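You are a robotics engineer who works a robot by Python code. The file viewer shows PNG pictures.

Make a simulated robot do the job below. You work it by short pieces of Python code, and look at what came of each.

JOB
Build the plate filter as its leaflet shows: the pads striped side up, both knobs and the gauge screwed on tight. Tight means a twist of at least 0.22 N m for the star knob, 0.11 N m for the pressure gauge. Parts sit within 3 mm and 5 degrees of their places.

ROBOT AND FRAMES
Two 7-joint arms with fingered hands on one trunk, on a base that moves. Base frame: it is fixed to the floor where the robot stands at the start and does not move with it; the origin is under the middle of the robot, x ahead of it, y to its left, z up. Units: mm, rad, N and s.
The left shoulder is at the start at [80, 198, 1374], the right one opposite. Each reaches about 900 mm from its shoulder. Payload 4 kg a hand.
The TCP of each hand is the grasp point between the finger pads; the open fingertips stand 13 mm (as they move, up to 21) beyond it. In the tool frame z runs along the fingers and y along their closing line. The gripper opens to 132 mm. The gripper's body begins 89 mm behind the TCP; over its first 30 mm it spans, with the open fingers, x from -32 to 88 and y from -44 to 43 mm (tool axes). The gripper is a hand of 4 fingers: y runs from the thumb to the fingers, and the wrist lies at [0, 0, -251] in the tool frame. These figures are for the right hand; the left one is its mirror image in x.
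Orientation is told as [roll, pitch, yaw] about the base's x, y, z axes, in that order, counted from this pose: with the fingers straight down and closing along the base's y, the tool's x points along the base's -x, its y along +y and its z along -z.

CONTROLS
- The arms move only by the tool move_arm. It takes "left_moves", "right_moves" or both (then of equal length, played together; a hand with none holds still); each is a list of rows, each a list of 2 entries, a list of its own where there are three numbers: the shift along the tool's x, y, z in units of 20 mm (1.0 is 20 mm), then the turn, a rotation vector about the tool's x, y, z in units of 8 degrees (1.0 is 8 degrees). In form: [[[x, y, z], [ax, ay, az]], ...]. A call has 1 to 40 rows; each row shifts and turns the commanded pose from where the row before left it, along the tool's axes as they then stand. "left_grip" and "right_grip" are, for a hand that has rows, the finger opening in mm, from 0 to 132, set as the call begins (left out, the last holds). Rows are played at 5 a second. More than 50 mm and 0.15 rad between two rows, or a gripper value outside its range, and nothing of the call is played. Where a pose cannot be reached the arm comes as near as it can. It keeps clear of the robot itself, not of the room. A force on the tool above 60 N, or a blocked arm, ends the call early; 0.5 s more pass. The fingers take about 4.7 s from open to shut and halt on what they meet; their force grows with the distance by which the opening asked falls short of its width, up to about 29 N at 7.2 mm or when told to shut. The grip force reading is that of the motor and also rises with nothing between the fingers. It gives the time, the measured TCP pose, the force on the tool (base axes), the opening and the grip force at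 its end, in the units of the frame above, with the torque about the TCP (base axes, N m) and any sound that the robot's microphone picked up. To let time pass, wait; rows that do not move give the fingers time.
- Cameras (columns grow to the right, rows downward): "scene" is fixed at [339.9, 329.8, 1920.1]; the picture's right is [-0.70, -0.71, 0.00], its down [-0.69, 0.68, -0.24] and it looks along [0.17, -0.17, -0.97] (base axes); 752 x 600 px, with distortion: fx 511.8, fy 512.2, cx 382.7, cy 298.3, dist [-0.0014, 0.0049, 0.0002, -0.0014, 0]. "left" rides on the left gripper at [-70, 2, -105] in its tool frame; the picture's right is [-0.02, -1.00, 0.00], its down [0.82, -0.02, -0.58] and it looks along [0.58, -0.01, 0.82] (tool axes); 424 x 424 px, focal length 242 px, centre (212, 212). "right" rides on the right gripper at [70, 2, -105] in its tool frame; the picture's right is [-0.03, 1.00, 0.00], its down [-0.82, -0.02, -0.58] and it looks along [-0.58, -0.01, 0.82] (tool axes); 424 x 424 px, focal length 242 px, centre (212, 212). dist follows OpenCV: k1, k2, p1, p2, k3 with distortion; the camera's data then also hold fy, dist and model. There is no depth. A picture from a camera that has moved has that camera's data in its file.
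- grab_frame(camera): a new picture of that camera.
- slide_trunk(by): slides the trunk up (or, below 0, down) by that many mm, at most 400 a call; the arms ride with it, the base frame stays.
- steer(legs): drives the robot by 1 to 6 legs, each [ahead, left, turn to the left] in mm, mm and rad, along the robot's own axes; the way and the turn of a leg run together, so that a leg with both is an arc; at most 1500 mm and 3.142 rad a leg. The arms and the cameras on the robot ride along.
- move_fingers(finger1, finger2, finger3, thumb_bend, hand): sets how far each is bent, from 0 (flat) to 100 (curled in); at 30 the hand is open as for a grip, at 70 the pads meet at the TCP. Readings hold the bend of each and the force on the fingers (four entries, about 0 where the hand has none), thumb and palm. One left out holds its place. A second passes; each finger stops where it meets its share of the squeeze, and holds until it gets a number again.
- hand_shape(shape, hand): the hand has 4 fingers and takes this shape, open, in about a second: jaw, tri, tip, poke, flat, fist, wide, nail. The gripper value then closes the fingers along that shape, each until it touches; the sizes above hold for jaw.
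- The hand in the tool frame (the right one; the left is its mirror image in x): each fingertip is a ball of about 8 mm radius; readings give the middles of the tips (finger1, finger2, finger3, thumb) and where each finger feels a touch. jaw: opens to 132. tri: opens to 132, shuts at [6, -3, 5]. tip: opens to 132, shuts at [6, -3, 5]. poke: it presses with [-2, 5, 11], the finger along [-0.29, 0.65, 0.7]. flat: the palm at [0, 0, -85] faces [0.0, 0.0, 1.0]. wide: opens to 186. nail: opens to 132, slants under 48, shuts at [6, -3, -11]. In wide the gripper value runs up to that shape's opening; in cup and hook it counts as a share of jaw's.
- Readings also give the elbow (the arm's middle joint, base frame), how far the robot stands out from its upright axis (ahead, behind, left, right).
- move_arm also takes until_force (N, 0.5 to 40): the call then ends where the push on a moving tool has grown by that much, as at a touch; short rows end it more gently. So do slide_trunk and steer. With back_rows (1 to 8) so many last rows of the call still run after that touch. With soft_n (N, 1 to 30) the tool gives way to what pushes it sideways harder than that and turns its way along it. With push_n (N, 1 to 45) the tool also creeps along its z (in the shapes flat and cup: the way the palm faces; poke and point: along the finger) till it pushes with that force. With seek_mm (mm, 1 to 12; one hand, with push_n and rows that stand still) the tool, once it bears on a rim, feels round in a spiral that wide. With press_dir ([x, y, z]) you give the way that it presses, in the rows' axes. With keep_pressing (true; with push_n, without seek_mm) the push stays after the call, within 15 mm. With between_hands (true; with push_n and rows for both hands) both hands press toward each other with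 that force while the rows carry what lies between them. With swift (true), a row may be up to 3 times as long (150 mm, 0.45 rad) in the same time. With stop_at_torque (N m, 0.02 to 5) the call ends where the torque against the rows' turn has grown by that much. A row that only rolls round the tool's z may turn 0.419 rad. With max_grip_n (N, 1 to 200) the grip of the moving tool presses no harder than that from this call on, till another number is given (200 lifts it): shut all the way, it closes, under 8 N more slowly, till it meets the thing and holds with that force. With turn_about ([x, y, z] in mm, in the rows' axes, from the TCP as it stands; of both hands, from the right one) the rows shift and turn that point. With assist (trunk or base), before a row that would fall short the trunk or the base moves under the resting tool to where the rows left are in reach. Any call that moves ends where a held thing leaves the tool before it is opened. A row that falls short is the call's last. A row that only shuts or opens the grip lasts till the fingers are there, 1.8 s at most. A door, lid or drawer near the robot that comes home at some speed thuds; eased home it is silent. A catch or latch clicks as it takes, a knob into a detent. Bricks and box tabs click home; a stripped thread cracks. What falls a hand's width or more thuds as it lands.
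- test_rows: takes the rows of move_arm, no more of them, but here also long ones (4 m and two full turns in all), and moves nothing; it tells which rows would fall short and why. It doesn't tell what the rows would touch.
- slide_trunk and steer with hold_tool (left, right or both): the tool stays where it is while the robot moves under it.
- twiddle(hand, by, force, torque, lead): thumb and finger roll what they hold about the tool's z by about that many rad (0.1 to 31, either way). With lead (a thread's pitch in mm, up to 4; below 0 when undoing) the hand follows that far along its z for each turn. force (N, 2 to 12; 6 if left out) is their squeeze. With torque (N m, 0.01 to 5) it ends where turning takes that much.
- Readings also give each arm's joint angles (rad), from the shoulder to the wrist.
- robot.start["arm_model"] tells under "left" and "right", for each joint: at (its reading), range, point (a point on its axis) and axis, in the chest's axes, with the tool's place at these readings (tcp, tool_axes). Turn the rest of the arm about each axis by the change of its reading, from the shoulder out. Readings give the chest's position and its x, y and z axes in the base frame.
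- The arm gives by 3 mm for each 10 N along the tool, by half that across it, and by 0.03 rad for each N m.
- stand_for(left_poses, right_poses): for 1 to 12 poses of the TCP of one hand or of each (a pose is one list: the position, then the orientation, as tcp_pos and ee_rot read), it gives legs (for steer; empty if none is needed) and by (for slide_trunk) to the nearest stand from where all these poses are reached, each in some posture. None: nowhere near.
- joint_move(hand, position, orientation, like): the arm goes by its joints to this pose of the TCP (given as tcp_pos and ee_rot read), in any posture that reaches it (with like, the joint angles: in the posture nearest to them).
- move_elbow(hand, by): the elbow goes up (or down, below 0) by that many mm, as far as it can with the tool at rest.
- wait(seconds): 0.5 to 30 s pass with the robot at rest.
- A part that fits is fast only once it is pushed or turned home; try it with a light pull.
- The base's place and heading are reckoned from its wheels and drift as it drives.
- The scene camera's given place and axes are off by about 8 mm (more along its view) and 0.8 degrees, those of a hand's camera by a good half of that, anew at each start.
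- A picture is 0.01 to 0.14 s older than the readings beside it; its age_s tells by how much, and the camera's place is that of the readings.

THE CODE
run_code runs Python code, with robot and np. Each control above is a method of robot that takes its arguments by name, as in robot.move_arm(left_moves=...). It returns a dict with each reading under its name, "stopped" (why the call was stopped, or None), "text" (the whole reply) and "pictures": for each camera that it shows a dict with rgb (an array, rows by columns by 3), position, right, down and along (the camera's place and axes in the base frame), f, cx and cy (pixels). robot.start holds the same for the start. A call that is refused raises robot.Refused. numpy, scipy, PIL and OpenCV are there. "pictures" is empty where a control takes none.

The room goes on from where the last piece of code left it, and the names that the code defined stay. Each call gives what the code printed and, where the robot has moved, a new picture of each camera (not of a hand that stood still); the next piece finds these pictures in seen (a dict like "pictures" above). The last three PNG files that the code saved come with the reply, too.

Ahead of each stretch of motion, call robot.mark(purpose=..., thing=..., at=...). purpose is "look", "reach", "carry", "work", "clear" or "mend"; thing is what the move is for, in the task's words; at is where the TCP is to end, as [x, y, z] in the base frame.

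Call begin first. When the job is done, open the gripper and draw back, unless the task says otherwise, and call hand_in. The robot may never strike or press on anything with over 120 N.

Request:
begin()

```text
The code runs in /workdir/runs/start0.
time_s: 0.0
left_tcp_pos: [395.9, 233.7, 1028.2]
left_ee_rot: [0.002, -0.001, 0.002]
left_wrist_force: [0.0, 0.6, 0.1]
left_torque: [-0.02, -0.04, 0.04]
left_finger_gap: 132.1
left_finger_force: 0.1
left_shape: jaw
left_bend: [30.0, 30.0, 30.0, 30.0]
left_finger forces: [0.0, 0.0, 0.1, 0.0, 0.1, 0.0]
left_fingertips: [[-17.7, 73.7, 4.9], [17.6, 74.0, 5.1], [18.2, -74.1, 5.0], [-17.7, -73.9, 5.8]]
left_joint angles: [0.113, -0.815, 1.66, 1.194, 1.216, -2.777, 2.674]
left_elbow: [107.1, 200.3, 1173.7]
right_tcp_pos: [404.3, -428.5, 1006.0]
right_ee_rot: [0.0, 0.0, 0.0]
right_wrist_force: [-0.1, 0.1, -0.5]
right_torque: [-0.05, -0.01, 0.02]
right_finger_gap: 131.7
right_finger_force: 0.1
right_shape: jaw
right_bend: [30.0, 30.0, 30.0, 30.0]
right_finger forces: [0.0, 0.0, 0.1, 0.0, 0.0, 0.0]
right_fingertips: [[17.9, 72.9, 4.6], [-18.0, 73.7, 5.2], [-17.7, -74.6, 5.3], [17.5, -74.5, 5.2]]
right_joint angles: [0.62, -0.321, 1.316, 1.044, 1.932, 2.768, -0.258]
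right_elbow: [168.7, -259.8, 1154.3]
trunk travel left (down, up): [-783.0, 57.0]
robot x, y, heading: [3.4, 0.5, 0.01]
stands out: [490.0, 275.0, 316.0, 511.0]
chest position: [2.0, -0.9, 1373.1]
chest axes: [[1.0, 0.0, -0.0014], [0.0, 1.0, 0.0005], [0.0014, -0.0005, 1.0]]
at 0 s; pictures: scene, right, left
```

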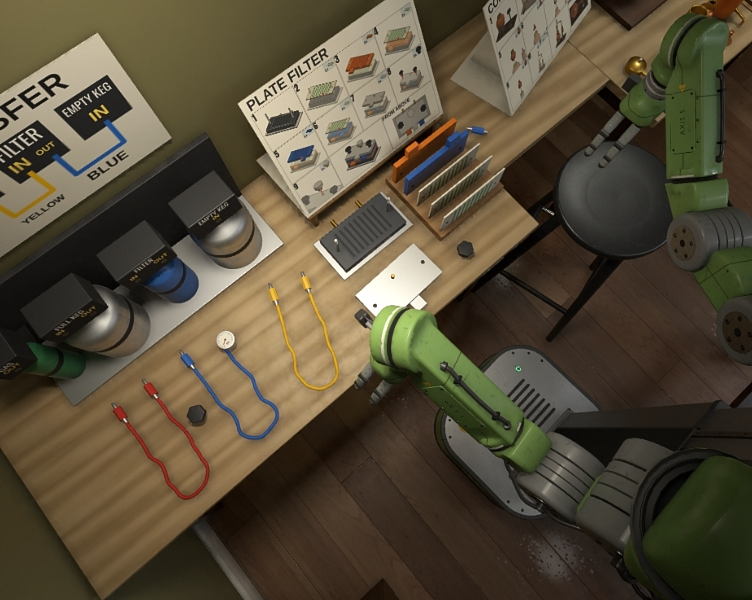

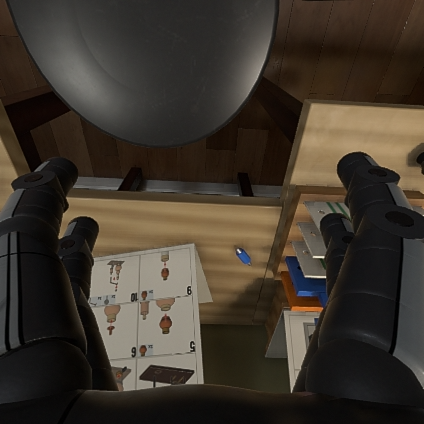

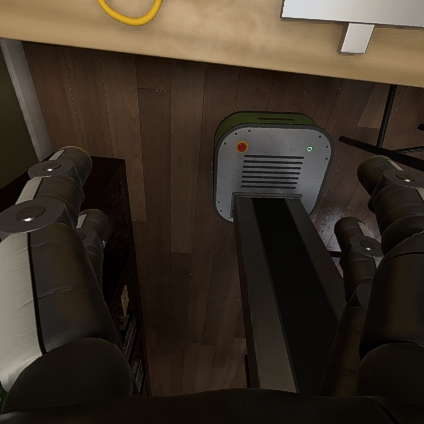

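```python
from PIL import Image
import cv2
print(robot.start.keys())
P=robot.start['pictures']
for k,v in P.items():
    print(k,{a:b for a,b in v.items() if a!='rgb'})
print(robot.start['arm_model'])
def crop(im,box,s,name,rot=0):
    I=Image.fromarray(im).crop(box)
    I=I.resize((int(I.width*s),int(I.height*s)),Image.LANCZOS)
    if rot: I=I.rotate(rot,Image.BICUBIC,expand=True)
    I.save(name)
fr=[robot.grab_frame(camera='scene')['pictures']['scene'] for i in range(12)]
sc=np.mean([f['rgb'].astype(float) for f in fr],0).round().astype(np.uint8)
crop(sc,(230,0,450,230),5,'a.png',-30)
crop(sc,(300,100,540,340),5,'b.png')
```

```text
dict_keys(['stopped', 'text', 'time_s', 'left_tcp_pos', 'left_ee_rot', 'left_wrist_force', 'left_torque', 'left_finger_gap', 'left_finger_force', 'left_shape', 'left_bend', 'left_finger forces', 'left_fingertips', 'left_joint angles', 'left_elbow', 'right_tcp_pos', 'right_ee_rot', 'right_wrist_force', 'right_torque', 'right_finger_gap', 'right_finger_force', 'right_shape', 'right_bend', 'right_finger forces', 'right_fingertips', 'right_joint angles', 'right_elbow', 'trunk travel left (down, up)', 'robot x, y, heading', 'stands out', 'chest position', 'chest axes', 'pictures', 'arm_model'])
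scene {'position': array([ 339.9,  329.8, 1920.1]), 'right': array([-0.7008, -0.7133,  0.    ]), 'down': array([-0.6924,  0.6803, -0.2405]), 'along': array([ 0.1715, -0.1685, -0.9707]), 'f': 511.8, 'cx': 382.7, 'cy': 298.3, 'fy': 512.2, 'dist': array([-0.0014,  0.0049,  0.0002, -0.0014,  0.    ]), 'model': 'radial', 'age_s': 0.085}
right {'position': array([ 336.3, -426.4, 1111.2]), 'right': array([0.0241, 0.9997, 0.0019]), 'down': array([ 0.8159, -0.0208,  0.5779]), 'along': array([ 0.5777, -0.0125, -0.8162]), 'f': 242.1, 'cx': 212.0, 'cy': 212.0, 'age_s': 0.094}
left {'position': array([ 464.7,  235.2, 1133.1]), 'right': array([ 0.0257, -0.9997, -0.0034]), 'down': array([-0.8169, -0.023 ,  0.5763]), 'along': array([-0.5762, -0.012 , -0.8172]), 'f': 242.1, 'cx': 212.0, 'cy': 212.0, 'age_s': 0.082}
{'left': {'at': [0.11345, -0.81507, 1.66068, 1.1945, 1.21597, -2.77647, 2.67332], 'range': [[-1.8675, 1.8675], [-1.15192, 2.16421], [-0.45379, 1.65806], [0.03491, 2.56563], [-2.86234, 2.86234], [-2.86234, 2.86234], [-3.00197, 3.00197]], 'point': [[78.0, 198.2, 100.2], [78.1, 198.2, 0.2], [-43.2, 184.3, -115.2], [105.6, 201.2, -199.4], [208.3, 212.9, -187.3], [392.0, 233.9, -93.3], [392.2, 233.9, -163.3]], 'axis': [[-0.0014, 0.0005, 1.0], [0.1131, -0.9936, 0.0006], [0.1131, -0.9936, 0.0006], [0.1131, -0.9936, 0.0006], [-0.8856, -0.1011, -0.4532], [-0.7746, -0.3907, 0.4973], [-0.0033, -0.0008, 1.0]], 'slides': [False, False, False, False, False, False, False], 'tcp': [392.8, 234.1, -344.6], 'tool_axes': [[-1.0, 0.0008, -0.0033], [0.0008, 1.0, 0.0008], [0.0033, 0.0008, -1.0]]}, 'right': {'at': [0.61994, -0.32184, 1.31511, 1.04283, 1.9319, 2.76862, -0.25918], 'range': [[-1.8675, 1.8675], [-1.15192, 2.16421], [-0.45379, 1.65806], [0.03491, 2.56563], [-2.86234, 2.86234], [-2.86234,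 2.86234], [-3.00197, 3.00197]], 'point': [[78.0, -196.8, 100.4], [78.1, -196.9, 0.3], [35.1, -166.1, -159.1], [165.7, -259.3, -220.3], [249.9, -319.4, -208.6], [400.7, -427.1, -115.2], [400.8, -427.1, -185.2]], 'axis': [[0.0014, -0.0005, -1.0], [-0.581, -0.8139, -0.0004], [-0.581, -0.8139, -0.0004], [-0.581, -0.8139, -0.0004], [0.7267, -0.519, 0.45], [0.8381, -0.2221, -0.4983], [0.0021, -0.0005, -1.0]], 'slides': [False, False, False, False, False, False, False], 'tcp': [401.2, -427.2, -366.6], 'tool_axes': [[-1.0, 0.0, -0.0021], [0.0, 1.0, -0.0005], [0.0021, -0.0005, -1.0]]}}
at 0 s; pictures: a.png, b.png
```

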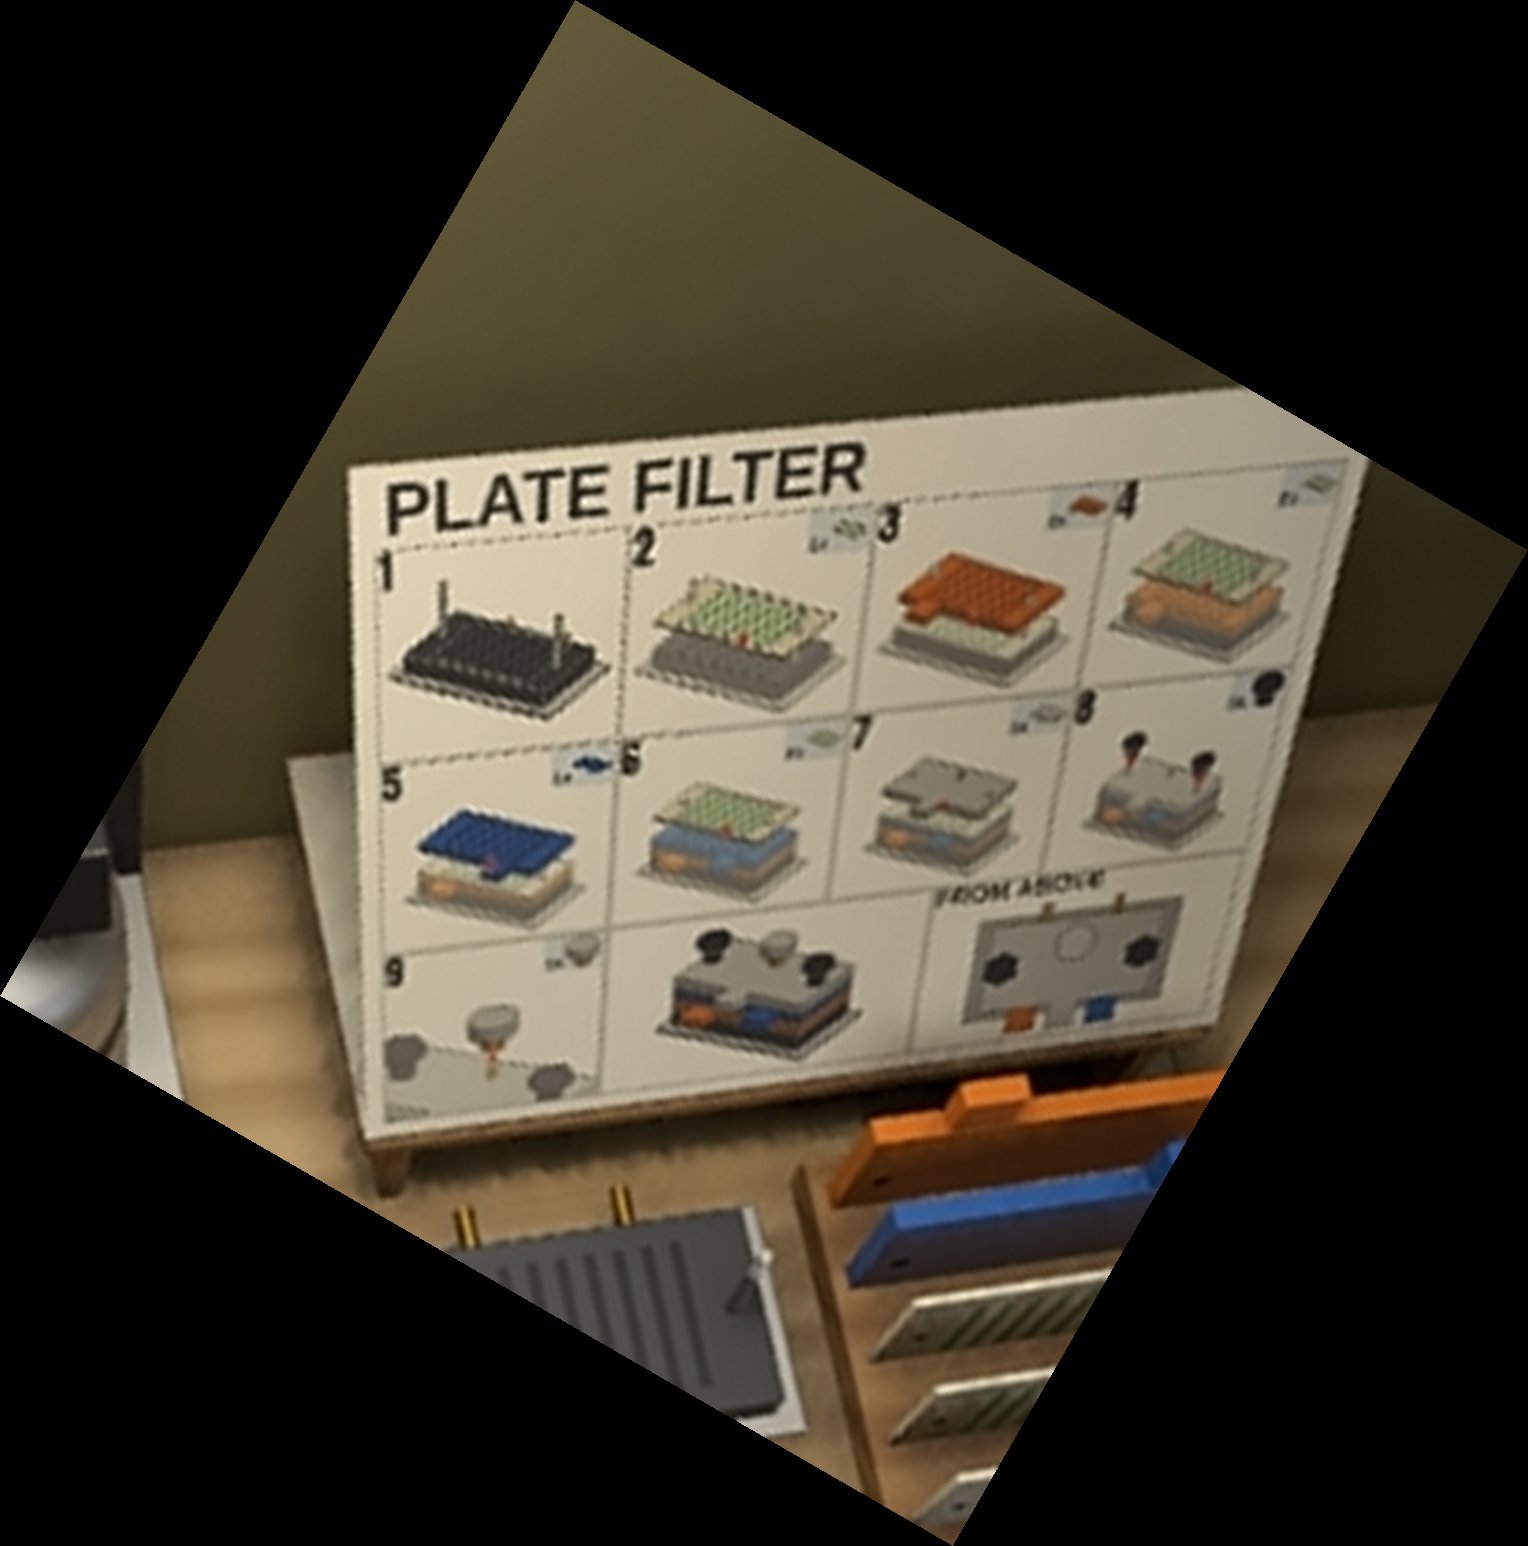

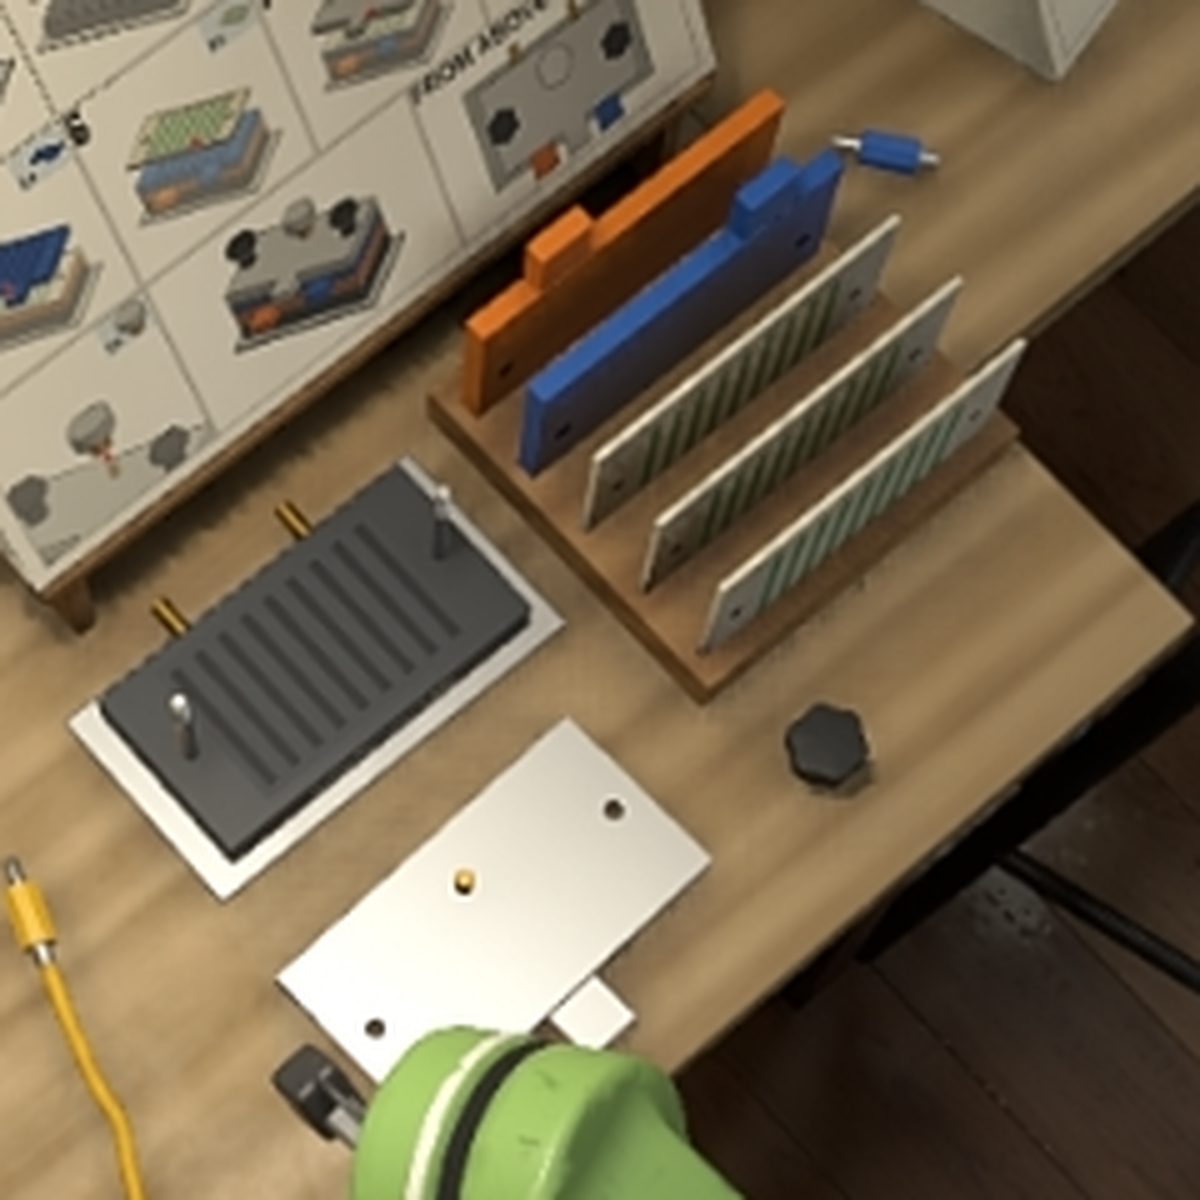

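```python
from scipy.spatial.transform import Rotation as Rot
from PIL import ImageDraw
np.set_printoptions(precision=2,suppress=True,linewidth=160)
def grab(cam,n=6):
    fr=[robot.grab_frame(camera=cam)['pictures'][cam] for i in range(n)]
    c=dict(fr[-1]); c['rgb']=np.mean([f['rgb'].astype(float) for f in fr],0).round().astype(np.uint8)
    return c
def K(c): return np.array([[c['f'],0,c['cx']],[0,c.get('fy',c['f']),c['cy']],[0,0,1]])
def ray(c,u,v):
    if 'dist' in c:
        x,y=cv2.undistortPoints(np.array([[[u,v]]],float),K(c),np.array(c['dist']))[0,0]
    else: x,y=(u-c['cx'])/c['f'],(v-c['cy'])/c['f']
    d=x*np.array(c['right'])+y*np.array(c['down'])+np.array(c['along'])
    return np.array(c['position'],float),d/np.linalg.norm(d)
def atz(c,u,v,z):
    o,d=ray(c,u,v); return o+d*(z-o[2])/d[2]
def proj(c,p):
    p=np.atleast_2d(np.array(p,float))-c['position']
    q=np.stack([p@c['right'],p@c['down'],p@c['along']],1)
    r,_=cv2.projectPoints(q,np.zeros(3),np.zeros(3),K(c),np.array(c.get('dist',np.zeros(5)),float))
    return r[:,0,:].squeeze()
def tri(*obs):
    A=np.zeros((3,3));b=np.zeros(3);R=[ray(*o) for o in obs]
    for o,d in R:
        M=np.eye(3)-np.outer(d,d);A+=M;b+=M@o
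    p=np.linalg.solve(A,b)
    return p,[round(float(np.linalg.norm(np.cross(p-o,d))),1) for o,d in R]
def zoom(c,box,s,name,pts=None,step=10,gain=1.0):
    im=c['rgb'] if isinstance(c,dict) else c
    if gain!=1: im=(255*(im/255.)**(1/gain)).astype(np.uint8)
    I=Image.fromarray(im).crop(box); I=I.resize((int(I.width*s),int(I.height*s)),Image.BICUBIC)
    D=ImageDraw.Draw(I)
    for u in range((box[0]//step+1)*step,box[2],step):
        x=(u-box[0]+.5)*s; D.line([(x,0),(x,8)],fill=(0,255,255)); D.text((x-8,9),str(u),fill=(0,255,255))
        for v in range((box[1]//step+1)*step,box[3],step):
            y=(v-box[1]+.5)*s; D.point([(x,y),(x+1,y),(x,y+1),(x-1,y),(x,y-1)],fill=(0,255,255))
    for v in range((box[1]//step+1)*step,box[3],step):
        y=(v-box[1]+.5)*s; D.line([(0,y),(8,y)],fill=(0,255,255)); D.text((10,y-5),str(v),fill=(0,255,255))
    if pts is not None:
        for u,v in np.atleast_2d(pts):
            x=(u-box[0]+.5)*s;y=(v-box[1]+.5)*s
            D.line([(x-5,y),(x+5,y)],fill=(255,0,0));D.line([(x,y-5),(x,y+5)],fill=(255,0,0))
    I.save(name)
S0=grab('scene',12);R0=grab('right');L0=grab('left')
zoom(S0,(370,105,550,275),7,'a.png')
zoom(R0,(250,80,424,330),5,'b.png',gain=1.4)
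zoom(L0,(260,0,424,90),7,'c.png')
```

```text
at 0 s; pictures: a.png, b.png, c.png
```

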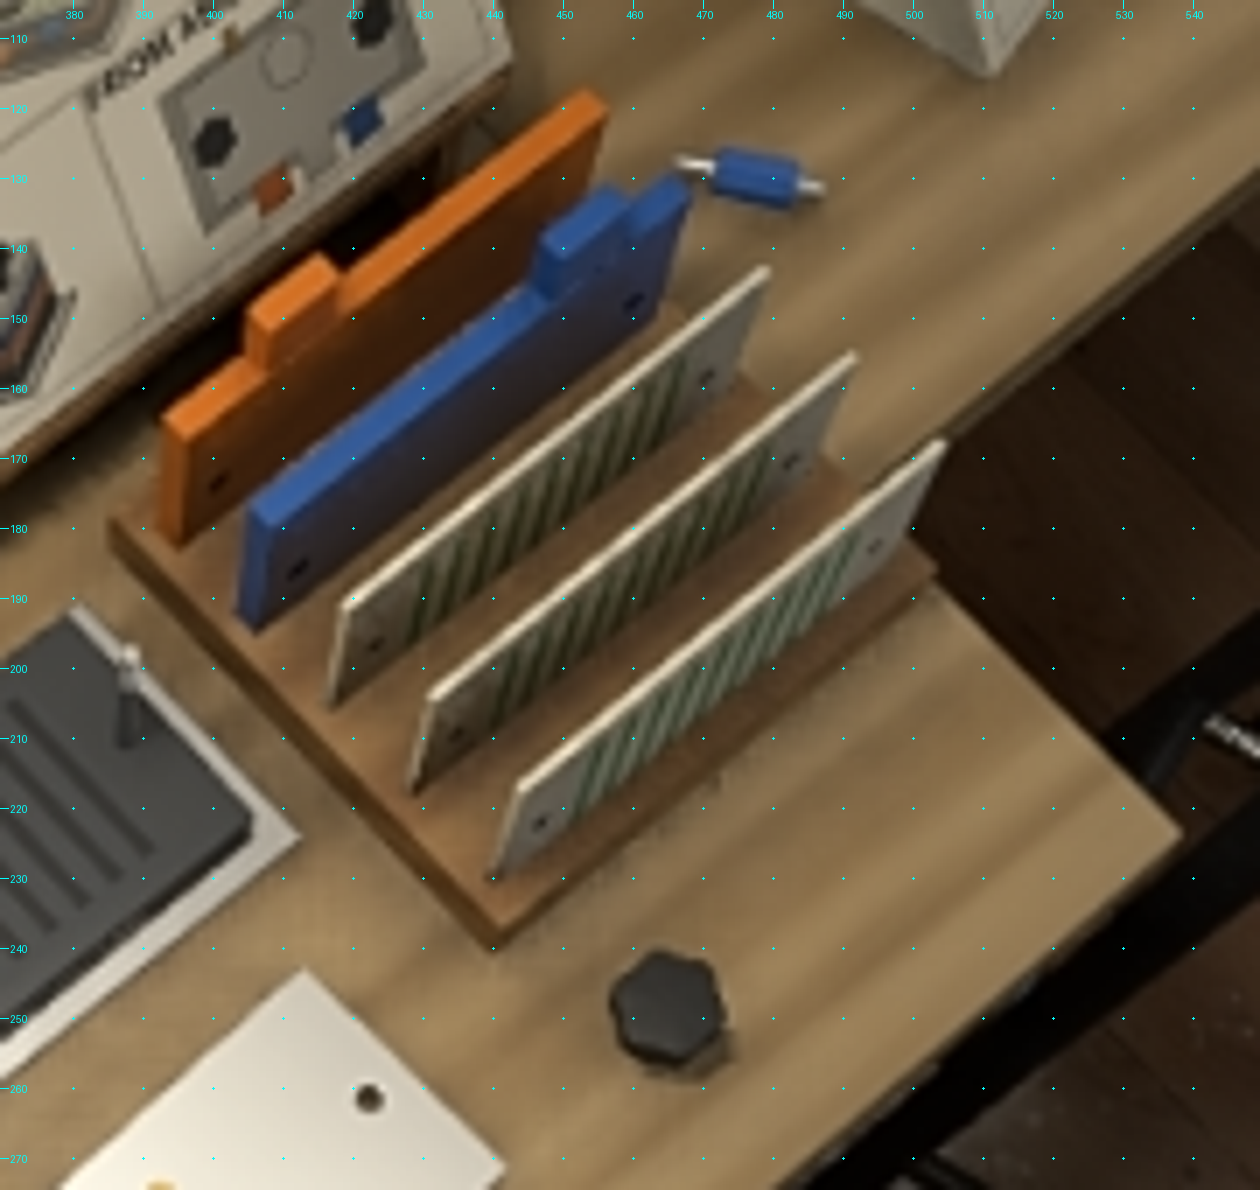

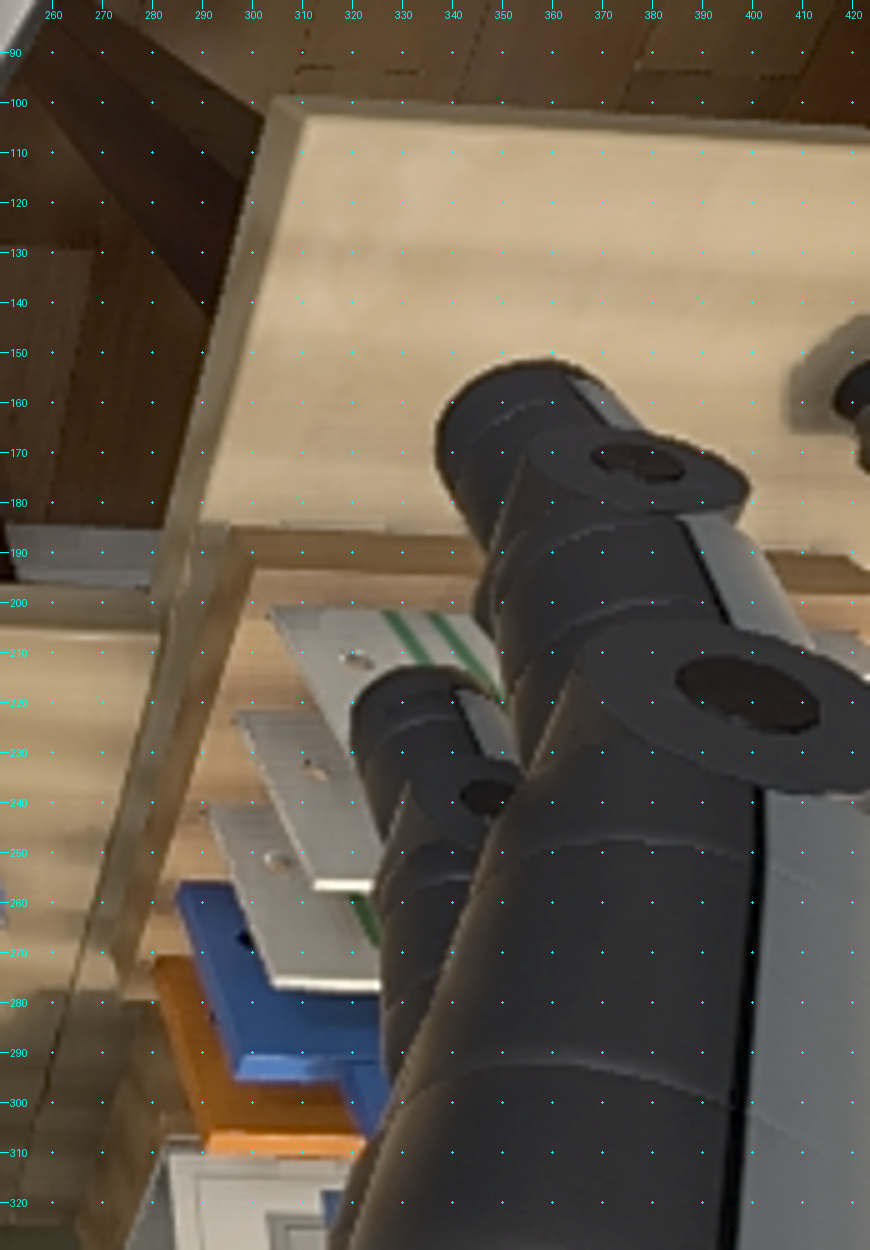

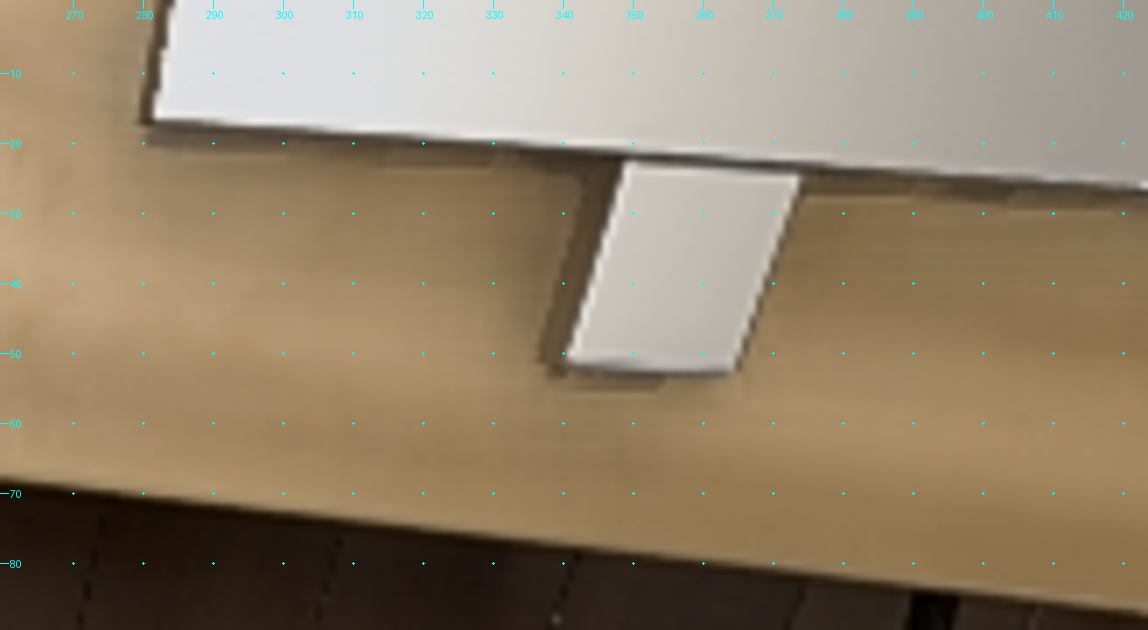

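```python
print('table corner',tri((S0,538.5,223.3),(R0,310.5,102.6)))
print('pad1 hole R',tri((S0,494.5,182.5),(R0,321,211.3)))
print('pad2 hole R',tri((S0,482.5,170.3),(R0,312.8,233.3)))
print('pad3 hole R',tri((S0,470.7,158.5),(R0,305,251.8)))
print('pad2 top R',tri((S0,491.5,155.3),(R0,312.5,256.5)))
print('pad3 top R',tri((S0,479,143),(R0,304.3,276)))
print('blue top R',tri((S0,466.8,130.5),(R0,297,293)))
print('orange top R',tri((S0,454.8,118.5),(R0,291,307.5)))
print('rack corner',tri((S0,503.5,186),(R0,300.3,193.5)))
print('cover tab',tri((S0,426.5,302.7),(L0,364.8,52.6)),tri((S0,418.7,294.8),(L0,374,24.5)))
zoom(S0,(305,180,450,330),8,'a.png')
zoom(S0,(170,320,290,450),8,'b.png')
```

```text
table corner (array([ 413.96, -285.39,  734.78]), [1.1, 1.1])
pad1 hole R (array([ 557.06, -258.07,  798.31]), [3.4, 3.4])
pad2 hole R (array([ 599.68, -261.51,  799.7 ]), [4.7, 4.7])
pad3 hole R (array([ 641.85, -265.44,  799.22]), [5.6, 5.6])
pad2 top R (array([ 599.99, -278.69,  851.03]), [5.8, 5.8])
pad3 top R (array([ 642.32, -282.19,  851.47]), [6.7, 6.7])
blue top R (array([ 684.56, -286.11,  852.03]), [7.2, 7.2])
orange top R (array([ 726.  , -289.35,  852.16]), [7.3, 7.3])
rack corner (array([ 541.89, -283.7 ,  766.84]), [4.1, 4.1])
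cover tab (array([458.38,  80.08, 836.04]), [0.9, 0.9]) (array([481.83,  80.18, 837.14]), [0.1, 0.1])
at 0 s; pictures: a.png, b.png
```

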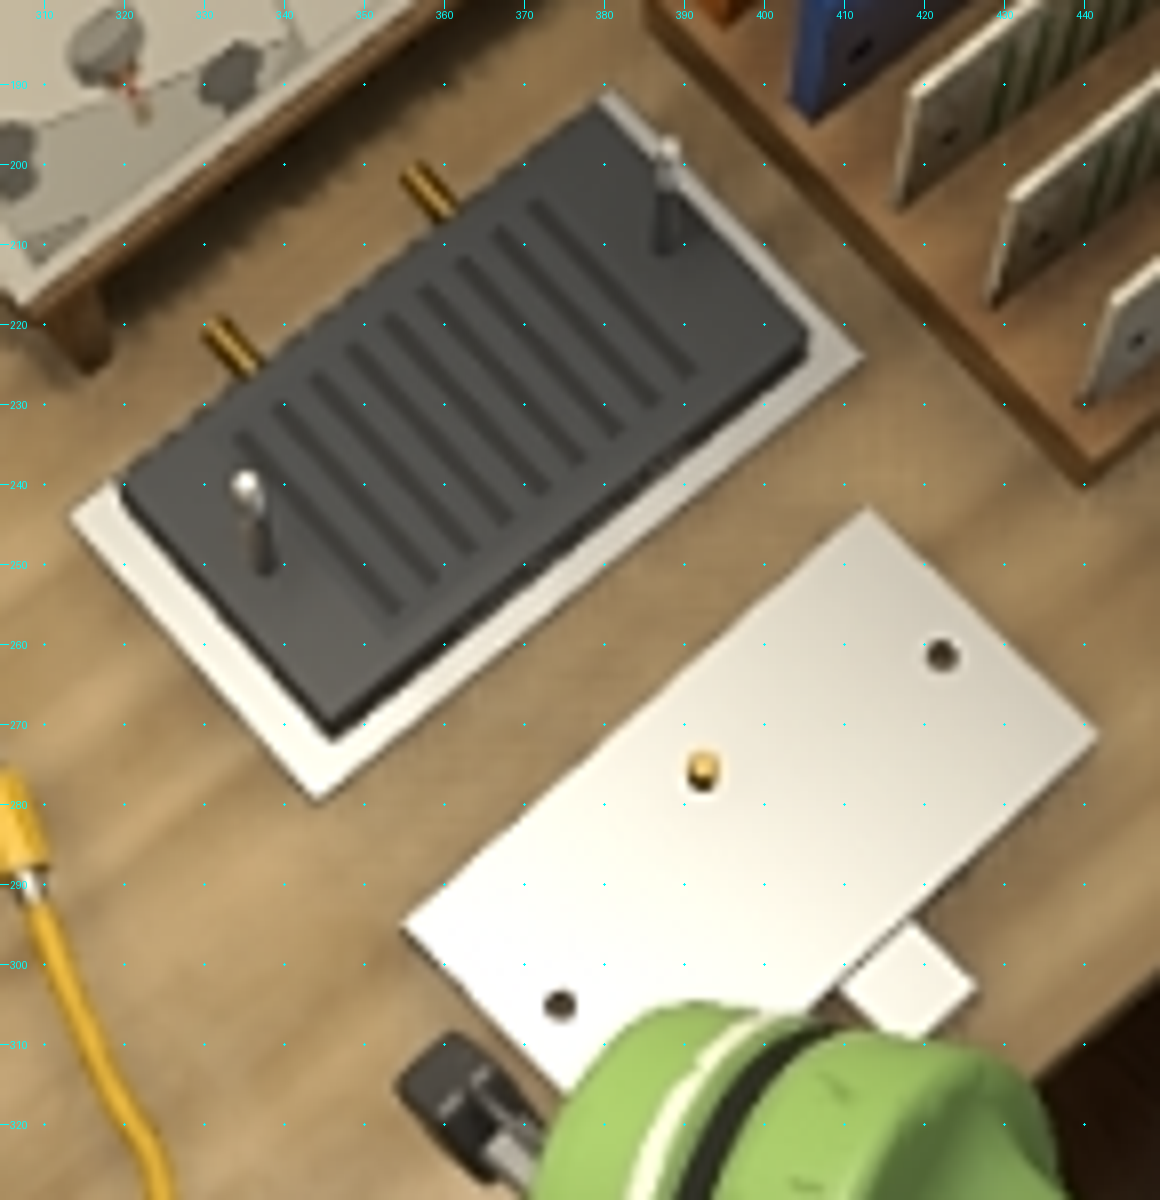

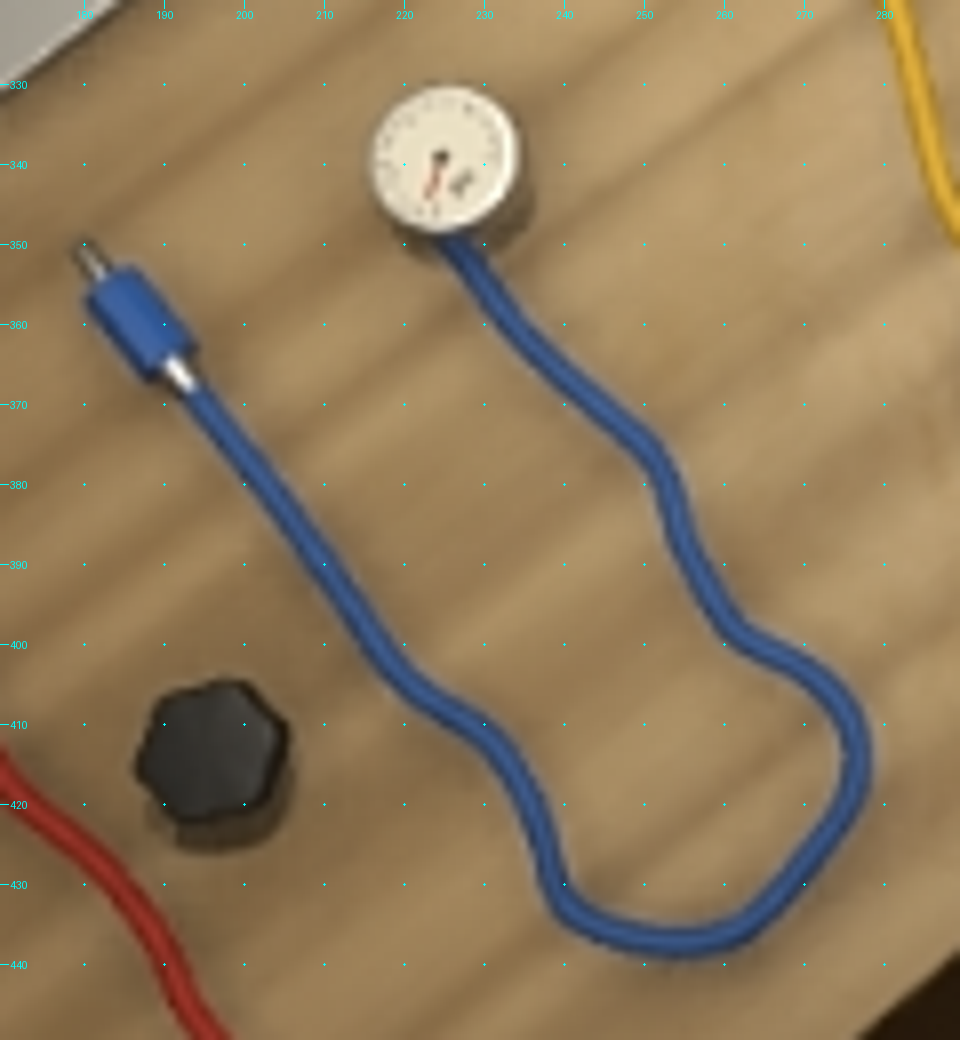

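```python
T=742
for n,(u,v,z) in dict(tray1=(313,243.8,T+2),tray2=(344,279.7,T+2),tray3=(412.5,223.8,T+2),tray4=(380.3,190.8,T+2),
  b1=(319.3,239.5,T+22),b2=(345.6,269.6,T+22),b3=(405.4,220.6,T+22),b4=(378.8,192,T+22),rodL=(337.5,250,T+22),rodR=(387.3,210,T+22),
  rodLt=(335.1,239.8,T+85),rodRt=(388,198,T+85),
  c1=(354.6,295.3,T+12),c2=(413,242.8,T+12),c3=(441.8,271.2,T+12),chL=(374.5,305,T+12),chR=(422.2,261.3,T+12),stud=(392.3,275.5,T+24),tab1=(426.5,302.7,T+12),tab2=(418.7,294.8,T+12),tab3=(409.5,302.7,T+12),
  knob1=(464.8,248.3,T+30),knob2=(195.5,413,T+30),gauge=(225,339.3,T+40),
  p1L=(443.5,217,851),p1R=(504.3,167.6,851),p2L=(431,204,851),p2R=(491.5,155.3,851),p3L=(418.5,191,851),p3R=(479,143,851),
  bL=(406.2,178.2,851),bR=(466.8,130.5,851),oL=(394.3,165.5,851),oR=(454.8,118.5,851),ot1=(406.3,150,875),ot2=(416.5,142.5,875),bt1=(448,139.5,875),bt2=(457.8,132.3,875),
  leafBL=(307.5,218,T+30),leafBR=(443,113,T+30),e1=(104,598,T),e2=(538.5,223.3,T)).items():
    print(n,atz(S0,u,v,z))
def topview(c,z,x0,x1,y0,y1,s,name):
    xs=np.arange(x1,x0,-1/s);ys=np.arange(y1,y0,-1/s)
    X,Y=np.meshgrid(xs,ys,indexing='ij')
    p=np.stack([X,Y,np.full_like(X,z)],-1).reshape(-1,3)-c['position']
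    q=np.stack([p@c['right'],p@c['down'],p@c['along']],1)
    u=(q[:,0]/q[:,2]*c['f']+c['cx']).reshape(X.shape).astype(np.float32);v=(q[:,1]/q[:,2]*c.get('fy',c['f'])+c['cy']).reshape(X.shape).astype(np.float32)
    I=Image.fromarray(cv2.remap(c['rgb'],u,v,cv2.INTER_CUBIC));D=ImageDraw.Draw(I)
    st=100 if s<2 else 20
    for x in range(int(np.ceil(x0/st)*st),x1,st):
        D.text((0,(x1-x)*s-5),str(x),fill=(0,255,255))
        for y in range(int(np.ceil(y0/st)*st),y1,st):
            D.ellipse([(y1-y)*s-1,(x1-x)*s-1,(y1-y)*s+1,(x1-x)*s+1],fill=(0,255,255))
    for y in range(int(np.ceil(y0/st)*st),y1,st): D.text(((y1-y)*s-8,0),str(y),fill=(0,255,255))
    I.save(name)
topview(S0,T,250,1150,-600,900,1,'a.png')
```

```text
tray1 [763.66 150.87 744.  ]
tray2 [645.08 159.51 744.  ]
tray3 [630.75 -58.64 744.  ]
tray4 [748.99 -63.85 744.  ]
b1 [753.91 135.78 764.  ]
b2 [655.22 142.69 764.  ]
b3 [643.65 -45.66 764.  ]
b4 [742.33 -52.29 764.  ]
rodL [704.09 122.88 764.  ]
rodR [693.93 -33.79 764.  ]
rodLt [705.78 121.34 827.  ]
rodRt [694.74 -36.11 827.  ]
c1 [597.38 169.4  754.  ]
c2 [593.   -21.39 754.  ]
c3 [494.71 -19.46 754.  ]
chL [547.86 152.37 754.  ]
chR [544.69  -3.81 754.  ]
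stud [567.33  74.73 766.  ]
tab1 [466.43  61.61 754.  ]
tab2 [492.63  61.05 754.  ]
tab3 [494.35  90.03 754.  ]
knob1 [493.37 -93.79 772.  ]
knob2 [645.3  603.37 772.  ]
gauge [721.36 450.99 782.  ]
p1L [567.05 -84.48 851.  ]
p1R [ 553.4 -272.2  851. ]
p2L [608.59 -87.02 851.  ]
p2R [ 595.21 -274.25  851.  ]
p3L [650.68 -89.6  851.  ]
p3R [ 637.06 -276.83  851.  ]
bL [692.64 -92.19 851.  ]
bR [ 679.31 -280.32  851.  ]
oL [734.34 -95.3  851.  ]
oR [ 720.87 -283.24  851.  ]
ot1 [ 733.84 -132.45  875.  ]
ot2 [ 730.94 -162.47  875.  ]
bt1 [ 685.98 -219.21  875.  ]
bt2 [ 682.97 -248.53  875.  ]
leafBL [811.1  120.12 772.  ]
leafBR [ 780.88 -318.56  772.  ]
e1 [496.32 982.   742.  ]
e2 [ 414.64 -281.9   742.  ]
at 0 s; pictures: a.png
```

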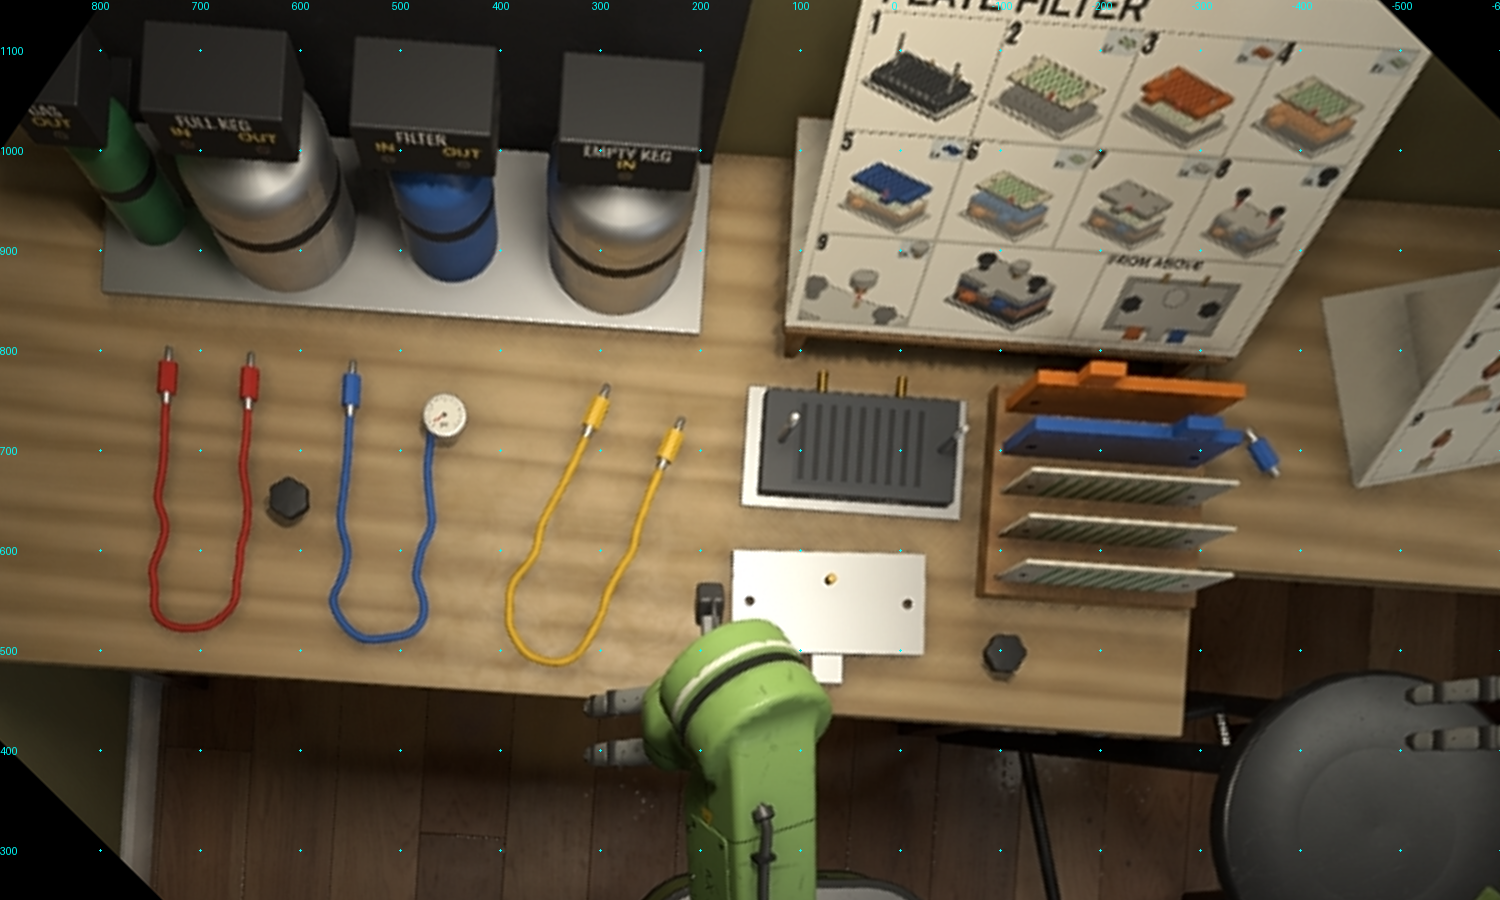

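```python
from scipy.optimize import least_squares
RD=np.diag([-1.,1,-1])
def Rm(rpy): return Rot.from_euler('xyz',rpy).as_matrix()@RD
def rpy(R): return Rot.from_matrix(R@RD.T).as_euler('xyz')
def Rz(a): return Rot.from_euler('z',a,degrees=True).as_matrix()
def Ry(a): return Rot.from_euler('y',a,degrees=True).as_matrix()
def Rx(a): return Rot.from_euler('x',a,degrees=True).as_matrix()
AM=robot.start['arm_model']
def fk(h,q,full=False):
    m=AM[h];R=np.eye(3);t=np.zeros(3);pts=[]
    for i in range(7):
        a=np.array(m['axis'][i]);a=a/np.linalg.norm(a);p=np.array(m['point'][i])
        pts.append(R@p+t)
        Ri=Rot.from_rotvec(a*(q[i]-m['at'][i])).as_matrix()
        t=t+R@(p-Ri@p);R=R@Ri
    out=(R@np.array(m['tcp'])+t,R@np.array(m['tool_axes']).T)
    return out+(np.array(pts),) if full else out
def ik(h,p,R,q0,chest,lim=True):
    rg=np.array(AM[h]['range']).copy()
    if not lim: rg[4:]*=3
    def f(q):
        pp,RR=fk(h,q)
        return np.r_[pp+chest-p,300*Rot.from_matrix(RR@R.T).as_rotvec(),2*(q-q0)]
    r=least_squares(f,np.clip(q0,rg[:,0]+1e-3,rg[:,1]-1e-3),bounds=(rg[:,0],rg[:,1]))
    return r.x,np.linalg.norm(r.fun[:6])
def track(h,q,way,chest,n=8,lim=False):
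    p0,R0_=fk(h,q);p0=p0+chest
    for nm,p,R in way:
        p=np.array(p,float);rv=Rot.from_matrix(R@R0_.T).as_rotvec();e=0
        for s in np.linspace(0,1,n+1)[1:]:
            q,er=ik(h,p0+(p-p0)*s,Rot.from_rotvec(rv*s).as_matrix()@R0_,q,chest,lim);e=max(e,er)
        print(nm,q,round(e,1),'elbow',fk(h,q,True)[2][3]+chest);p0,R0_=p,R
    return q
Y=-4
def down(yaw): return Rz(yaw)@RD
Hup=Rz(Y)@np.array([[0,0,1],[1,0,0],[0,1,0.]]);Hdn=Hup@Rz(180)
ch=np.array([140,30,1200.])
q0=np.array(AM['right']['at'])
print('A: pad yaw+90 -> Hup')
track('right',q0,[('grasp',(560,-178,835),down(90+Y)),('lift',(560,-178,960),down(90+Y)),('mid',(600,-80,960),Rz(Y)@Ry(-45)@down(0)),('pl',(665,45,860),Hup),('pl',(665,45,810),Hup),('up',(620,-100,930),Rz(Y)@Ry(-45)@down(-90)),('or',(728,-190,835),down(-90+Y)),('or',(728,-190,960),down(-90+Y))],ch)
print('B: pad yaw-90 -> Hdn')
track('right',q0,[('grasp',(560,-178,835),down(-90+Y)),('lift',(560,-178,960),down(-90+Y)),('mid',(600,-80,960),Rz(Y)@Ry(-45)@down(0)),('pl',(665,45,860),Hdn),('pl',(665,45,810),Hdn),('up',(620,-100,930),Rz(Y)@Ry(-45)@down(90)),('or',(728,-190,835),down(90+Y)),('or',(728,-190,960),down(90+Y))],ch)
print('left')
track('left',np.array(AM['left']['at']),[('look',(650,250,900),down(90+Y)),('cover',(546,74,760),down(90)),('pl',(700,45,810),down(90+Y)),('knob',(645,603,770),down(90)),('rod',(704,123,840),down(90)),('gauge',(721,451,780),down(90))],ch)
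print(atz(S0,435,420,250),atz(S0,500,350,250),atz(S0,610,200,450),atz(S0,555,190,450))
```

```text
A: pad yaw+90 -> Hup
grasp [ 0.03 -0.7   1.61  1.06  2.07  2.61 -1.04] 0.0 elbow [ 265.89 -168.53  998.03]
lift [ 0.03 -0.66  1.66  1.23  1.57  3.14 -1.53] 61.2 elbow [ 276.5  -168.89 1007.18]
mid [-0.45 -0.4   0.78  2.18  0.47  3.98 -0.44] 42.5 elbow [ 244.65 -154.38  902.83]
pl [-0.87 -0.13  0.01  1.8  -1.19  5.18  1.73] 0.0 elbow [ 214.95 -171.39  862.7 ]
pl [-0.87 -0.08 -0.06  1.66 -1.31  5.19  1.93] 0.0 elbow [ 217.78 -168.07  861.58]
up [-0.34 -0.36  0.63  2.2   0.45  4.15  0.99] 0.0 elbow [ 237.35 -160.42  891.06]
or [0.05 0.33 0.73 0.95 1.13 3.6  1.16] 0.0 elbow [ 436.43 -176.88  990.38]
or [0.05 0.38 1.28 0.42 1.38 3.34 1.4 ] 0.0 elbow [ 444.04 -177.19 1094.79]
B: pad yaw-90 -> Hdn
grasp [ 0.03 -0.6   1.44  1.21  1.27  3.45  1.3 ] 0.0 elbow [ 273.05 -168.78  976.98]
lift [ 0.03 -0.66  1.66  1.23  1.57  3.14  1.61] 61.2 elbow [ 276.53 -168.88 1007.19]
mid [-0.45 -0.43  0.81  2.17  1.94  2.29  1.03] 44.5 elbow [ 242.34 -155.49  905.06]
pl [-0.87 -0.28  0.31  1.62  1.33  1.1   1.18] 0.0 elbow [ 215.11 -171.19  872.09]
pl [-0.87 -0.22  0.22  1.5   1.22  1.1   1.37] 0.0 elbow [ 218.6  -167.1   868.46]
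up [-0.34 -0.68  1.06  1.94  2.24  1.92 -0.32] 0.0 elbow [ 208.53 -170.57  926.91]
or [ 0.05  0.24  1.01  0.66  2.19  2.46 -0.93] 0.0 elbow [ 428.51 -176.49 1019.11]
or [ 0.05  0.37  1.37  0.29  1.95  2.75 -1.17] 0.0 elbow [ 438.77 -176.95 1108.55]
left
look [ 0.05 -0.18  1.65  0.54  1.15 -2.7   4.17] 0.0 elbow [ 359.24  235.26 1053.61]
cover [-0.44 -0.59  1.45  0.94  0.81 -2.25  4.39] 0.0 elbow [269.73 203.99 978.29]
pl [-0.36  0.23  1.07  0.49  0.81 -2.26  4.25] 0.0 elbow [ 414.67  153.51 1027.72]
knob [ 0.72  0.58  0.57  0.52  0.7  -2.07  3.12] 0.0 elbow [ 414.29  400.27 1024.9 ]
rod [-0.21  0.14  1.24  0.48  0.89 -2.37  4.25] 0.0 elbow [ 408.49  186.98 1037.52]
gauge [ 0.42  0.45  0.74  0.53  0.74 -2.13  3.46] 0.0 elbow [ 440.4   326.57 1021.18]
[234.69 200.13 250.  ] [ 240.51 -112.4   250.  ] [ 328.29 -650.94  450.  ] [ 470.54 -554.21  450.  ]
at 0 s; pictures: none, as the robot has not moved
```

```python
for uv in [(548,340),(490,268),(570,305),(500,350),(535,348),(600,410)]: print(uv,atz(S0,*uv,0),atz(S0,*uv,220))
for uv in [(340,138),(378,150),(330,252),(333,150),(215,135),(270,112),(270,124)]: print('L',uv,atz(L0,*uv,0),atz(L0,*uv,220))
zoom(S0,(420,130,700,540),3,'a.png',step=20,gain=1.8)
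zoom(L0,(180,60,424,300),4,'b.png',step=20,gain=1.8)
```

```text
(548, 340) [ 123.55 -336.78    0.  ] [ 148.34 -260.41  220.  ]
(490, 268) [ 471.24 -389.83    0.  ] [ 456.19 -307.38  220.  ]
(570, 305) [ 153.7  -500.43    0.  ] [ 175.04 -405.3   220.  ]
(500, 350) [ 225.63 -178.6     0.  ] [ 238.72 -120.35  220.  ]
(535, 348) [ 137.94 -278.63    0.  ] [ 161.08 -208.92  220.  ]
(600, 410) [-181.34 -277.15    0.  ] [-121.61 -207.6   220.  ]
L (340, 138) [ 108.4  -372.28    0.  ] [ 177.58 -254.33  220.  ]
L (378, 150) [  55.36 -575.06    0.  ] [ 134.84 -417.74  220.  ]
L (330, 252) [-629.26 -552.5     0.  ] [-416.86 -399.56  220.  ]
L (333, 150) [  49.49 -357.74    0.  ] [ 130.11 -242.62  220.  ]
L (215, 135) [106.76 215.87   0.  ] [176.25 219.62 220.  ]
L (270, 112) [215.11 -24.45   0.  ] [263.57  25.96 220.  ]
L (270, 124) [163.52 -32.93   0.  ] [221.99  19.13 220.  ]
at 0 s; pictures: a.png, b.png
```

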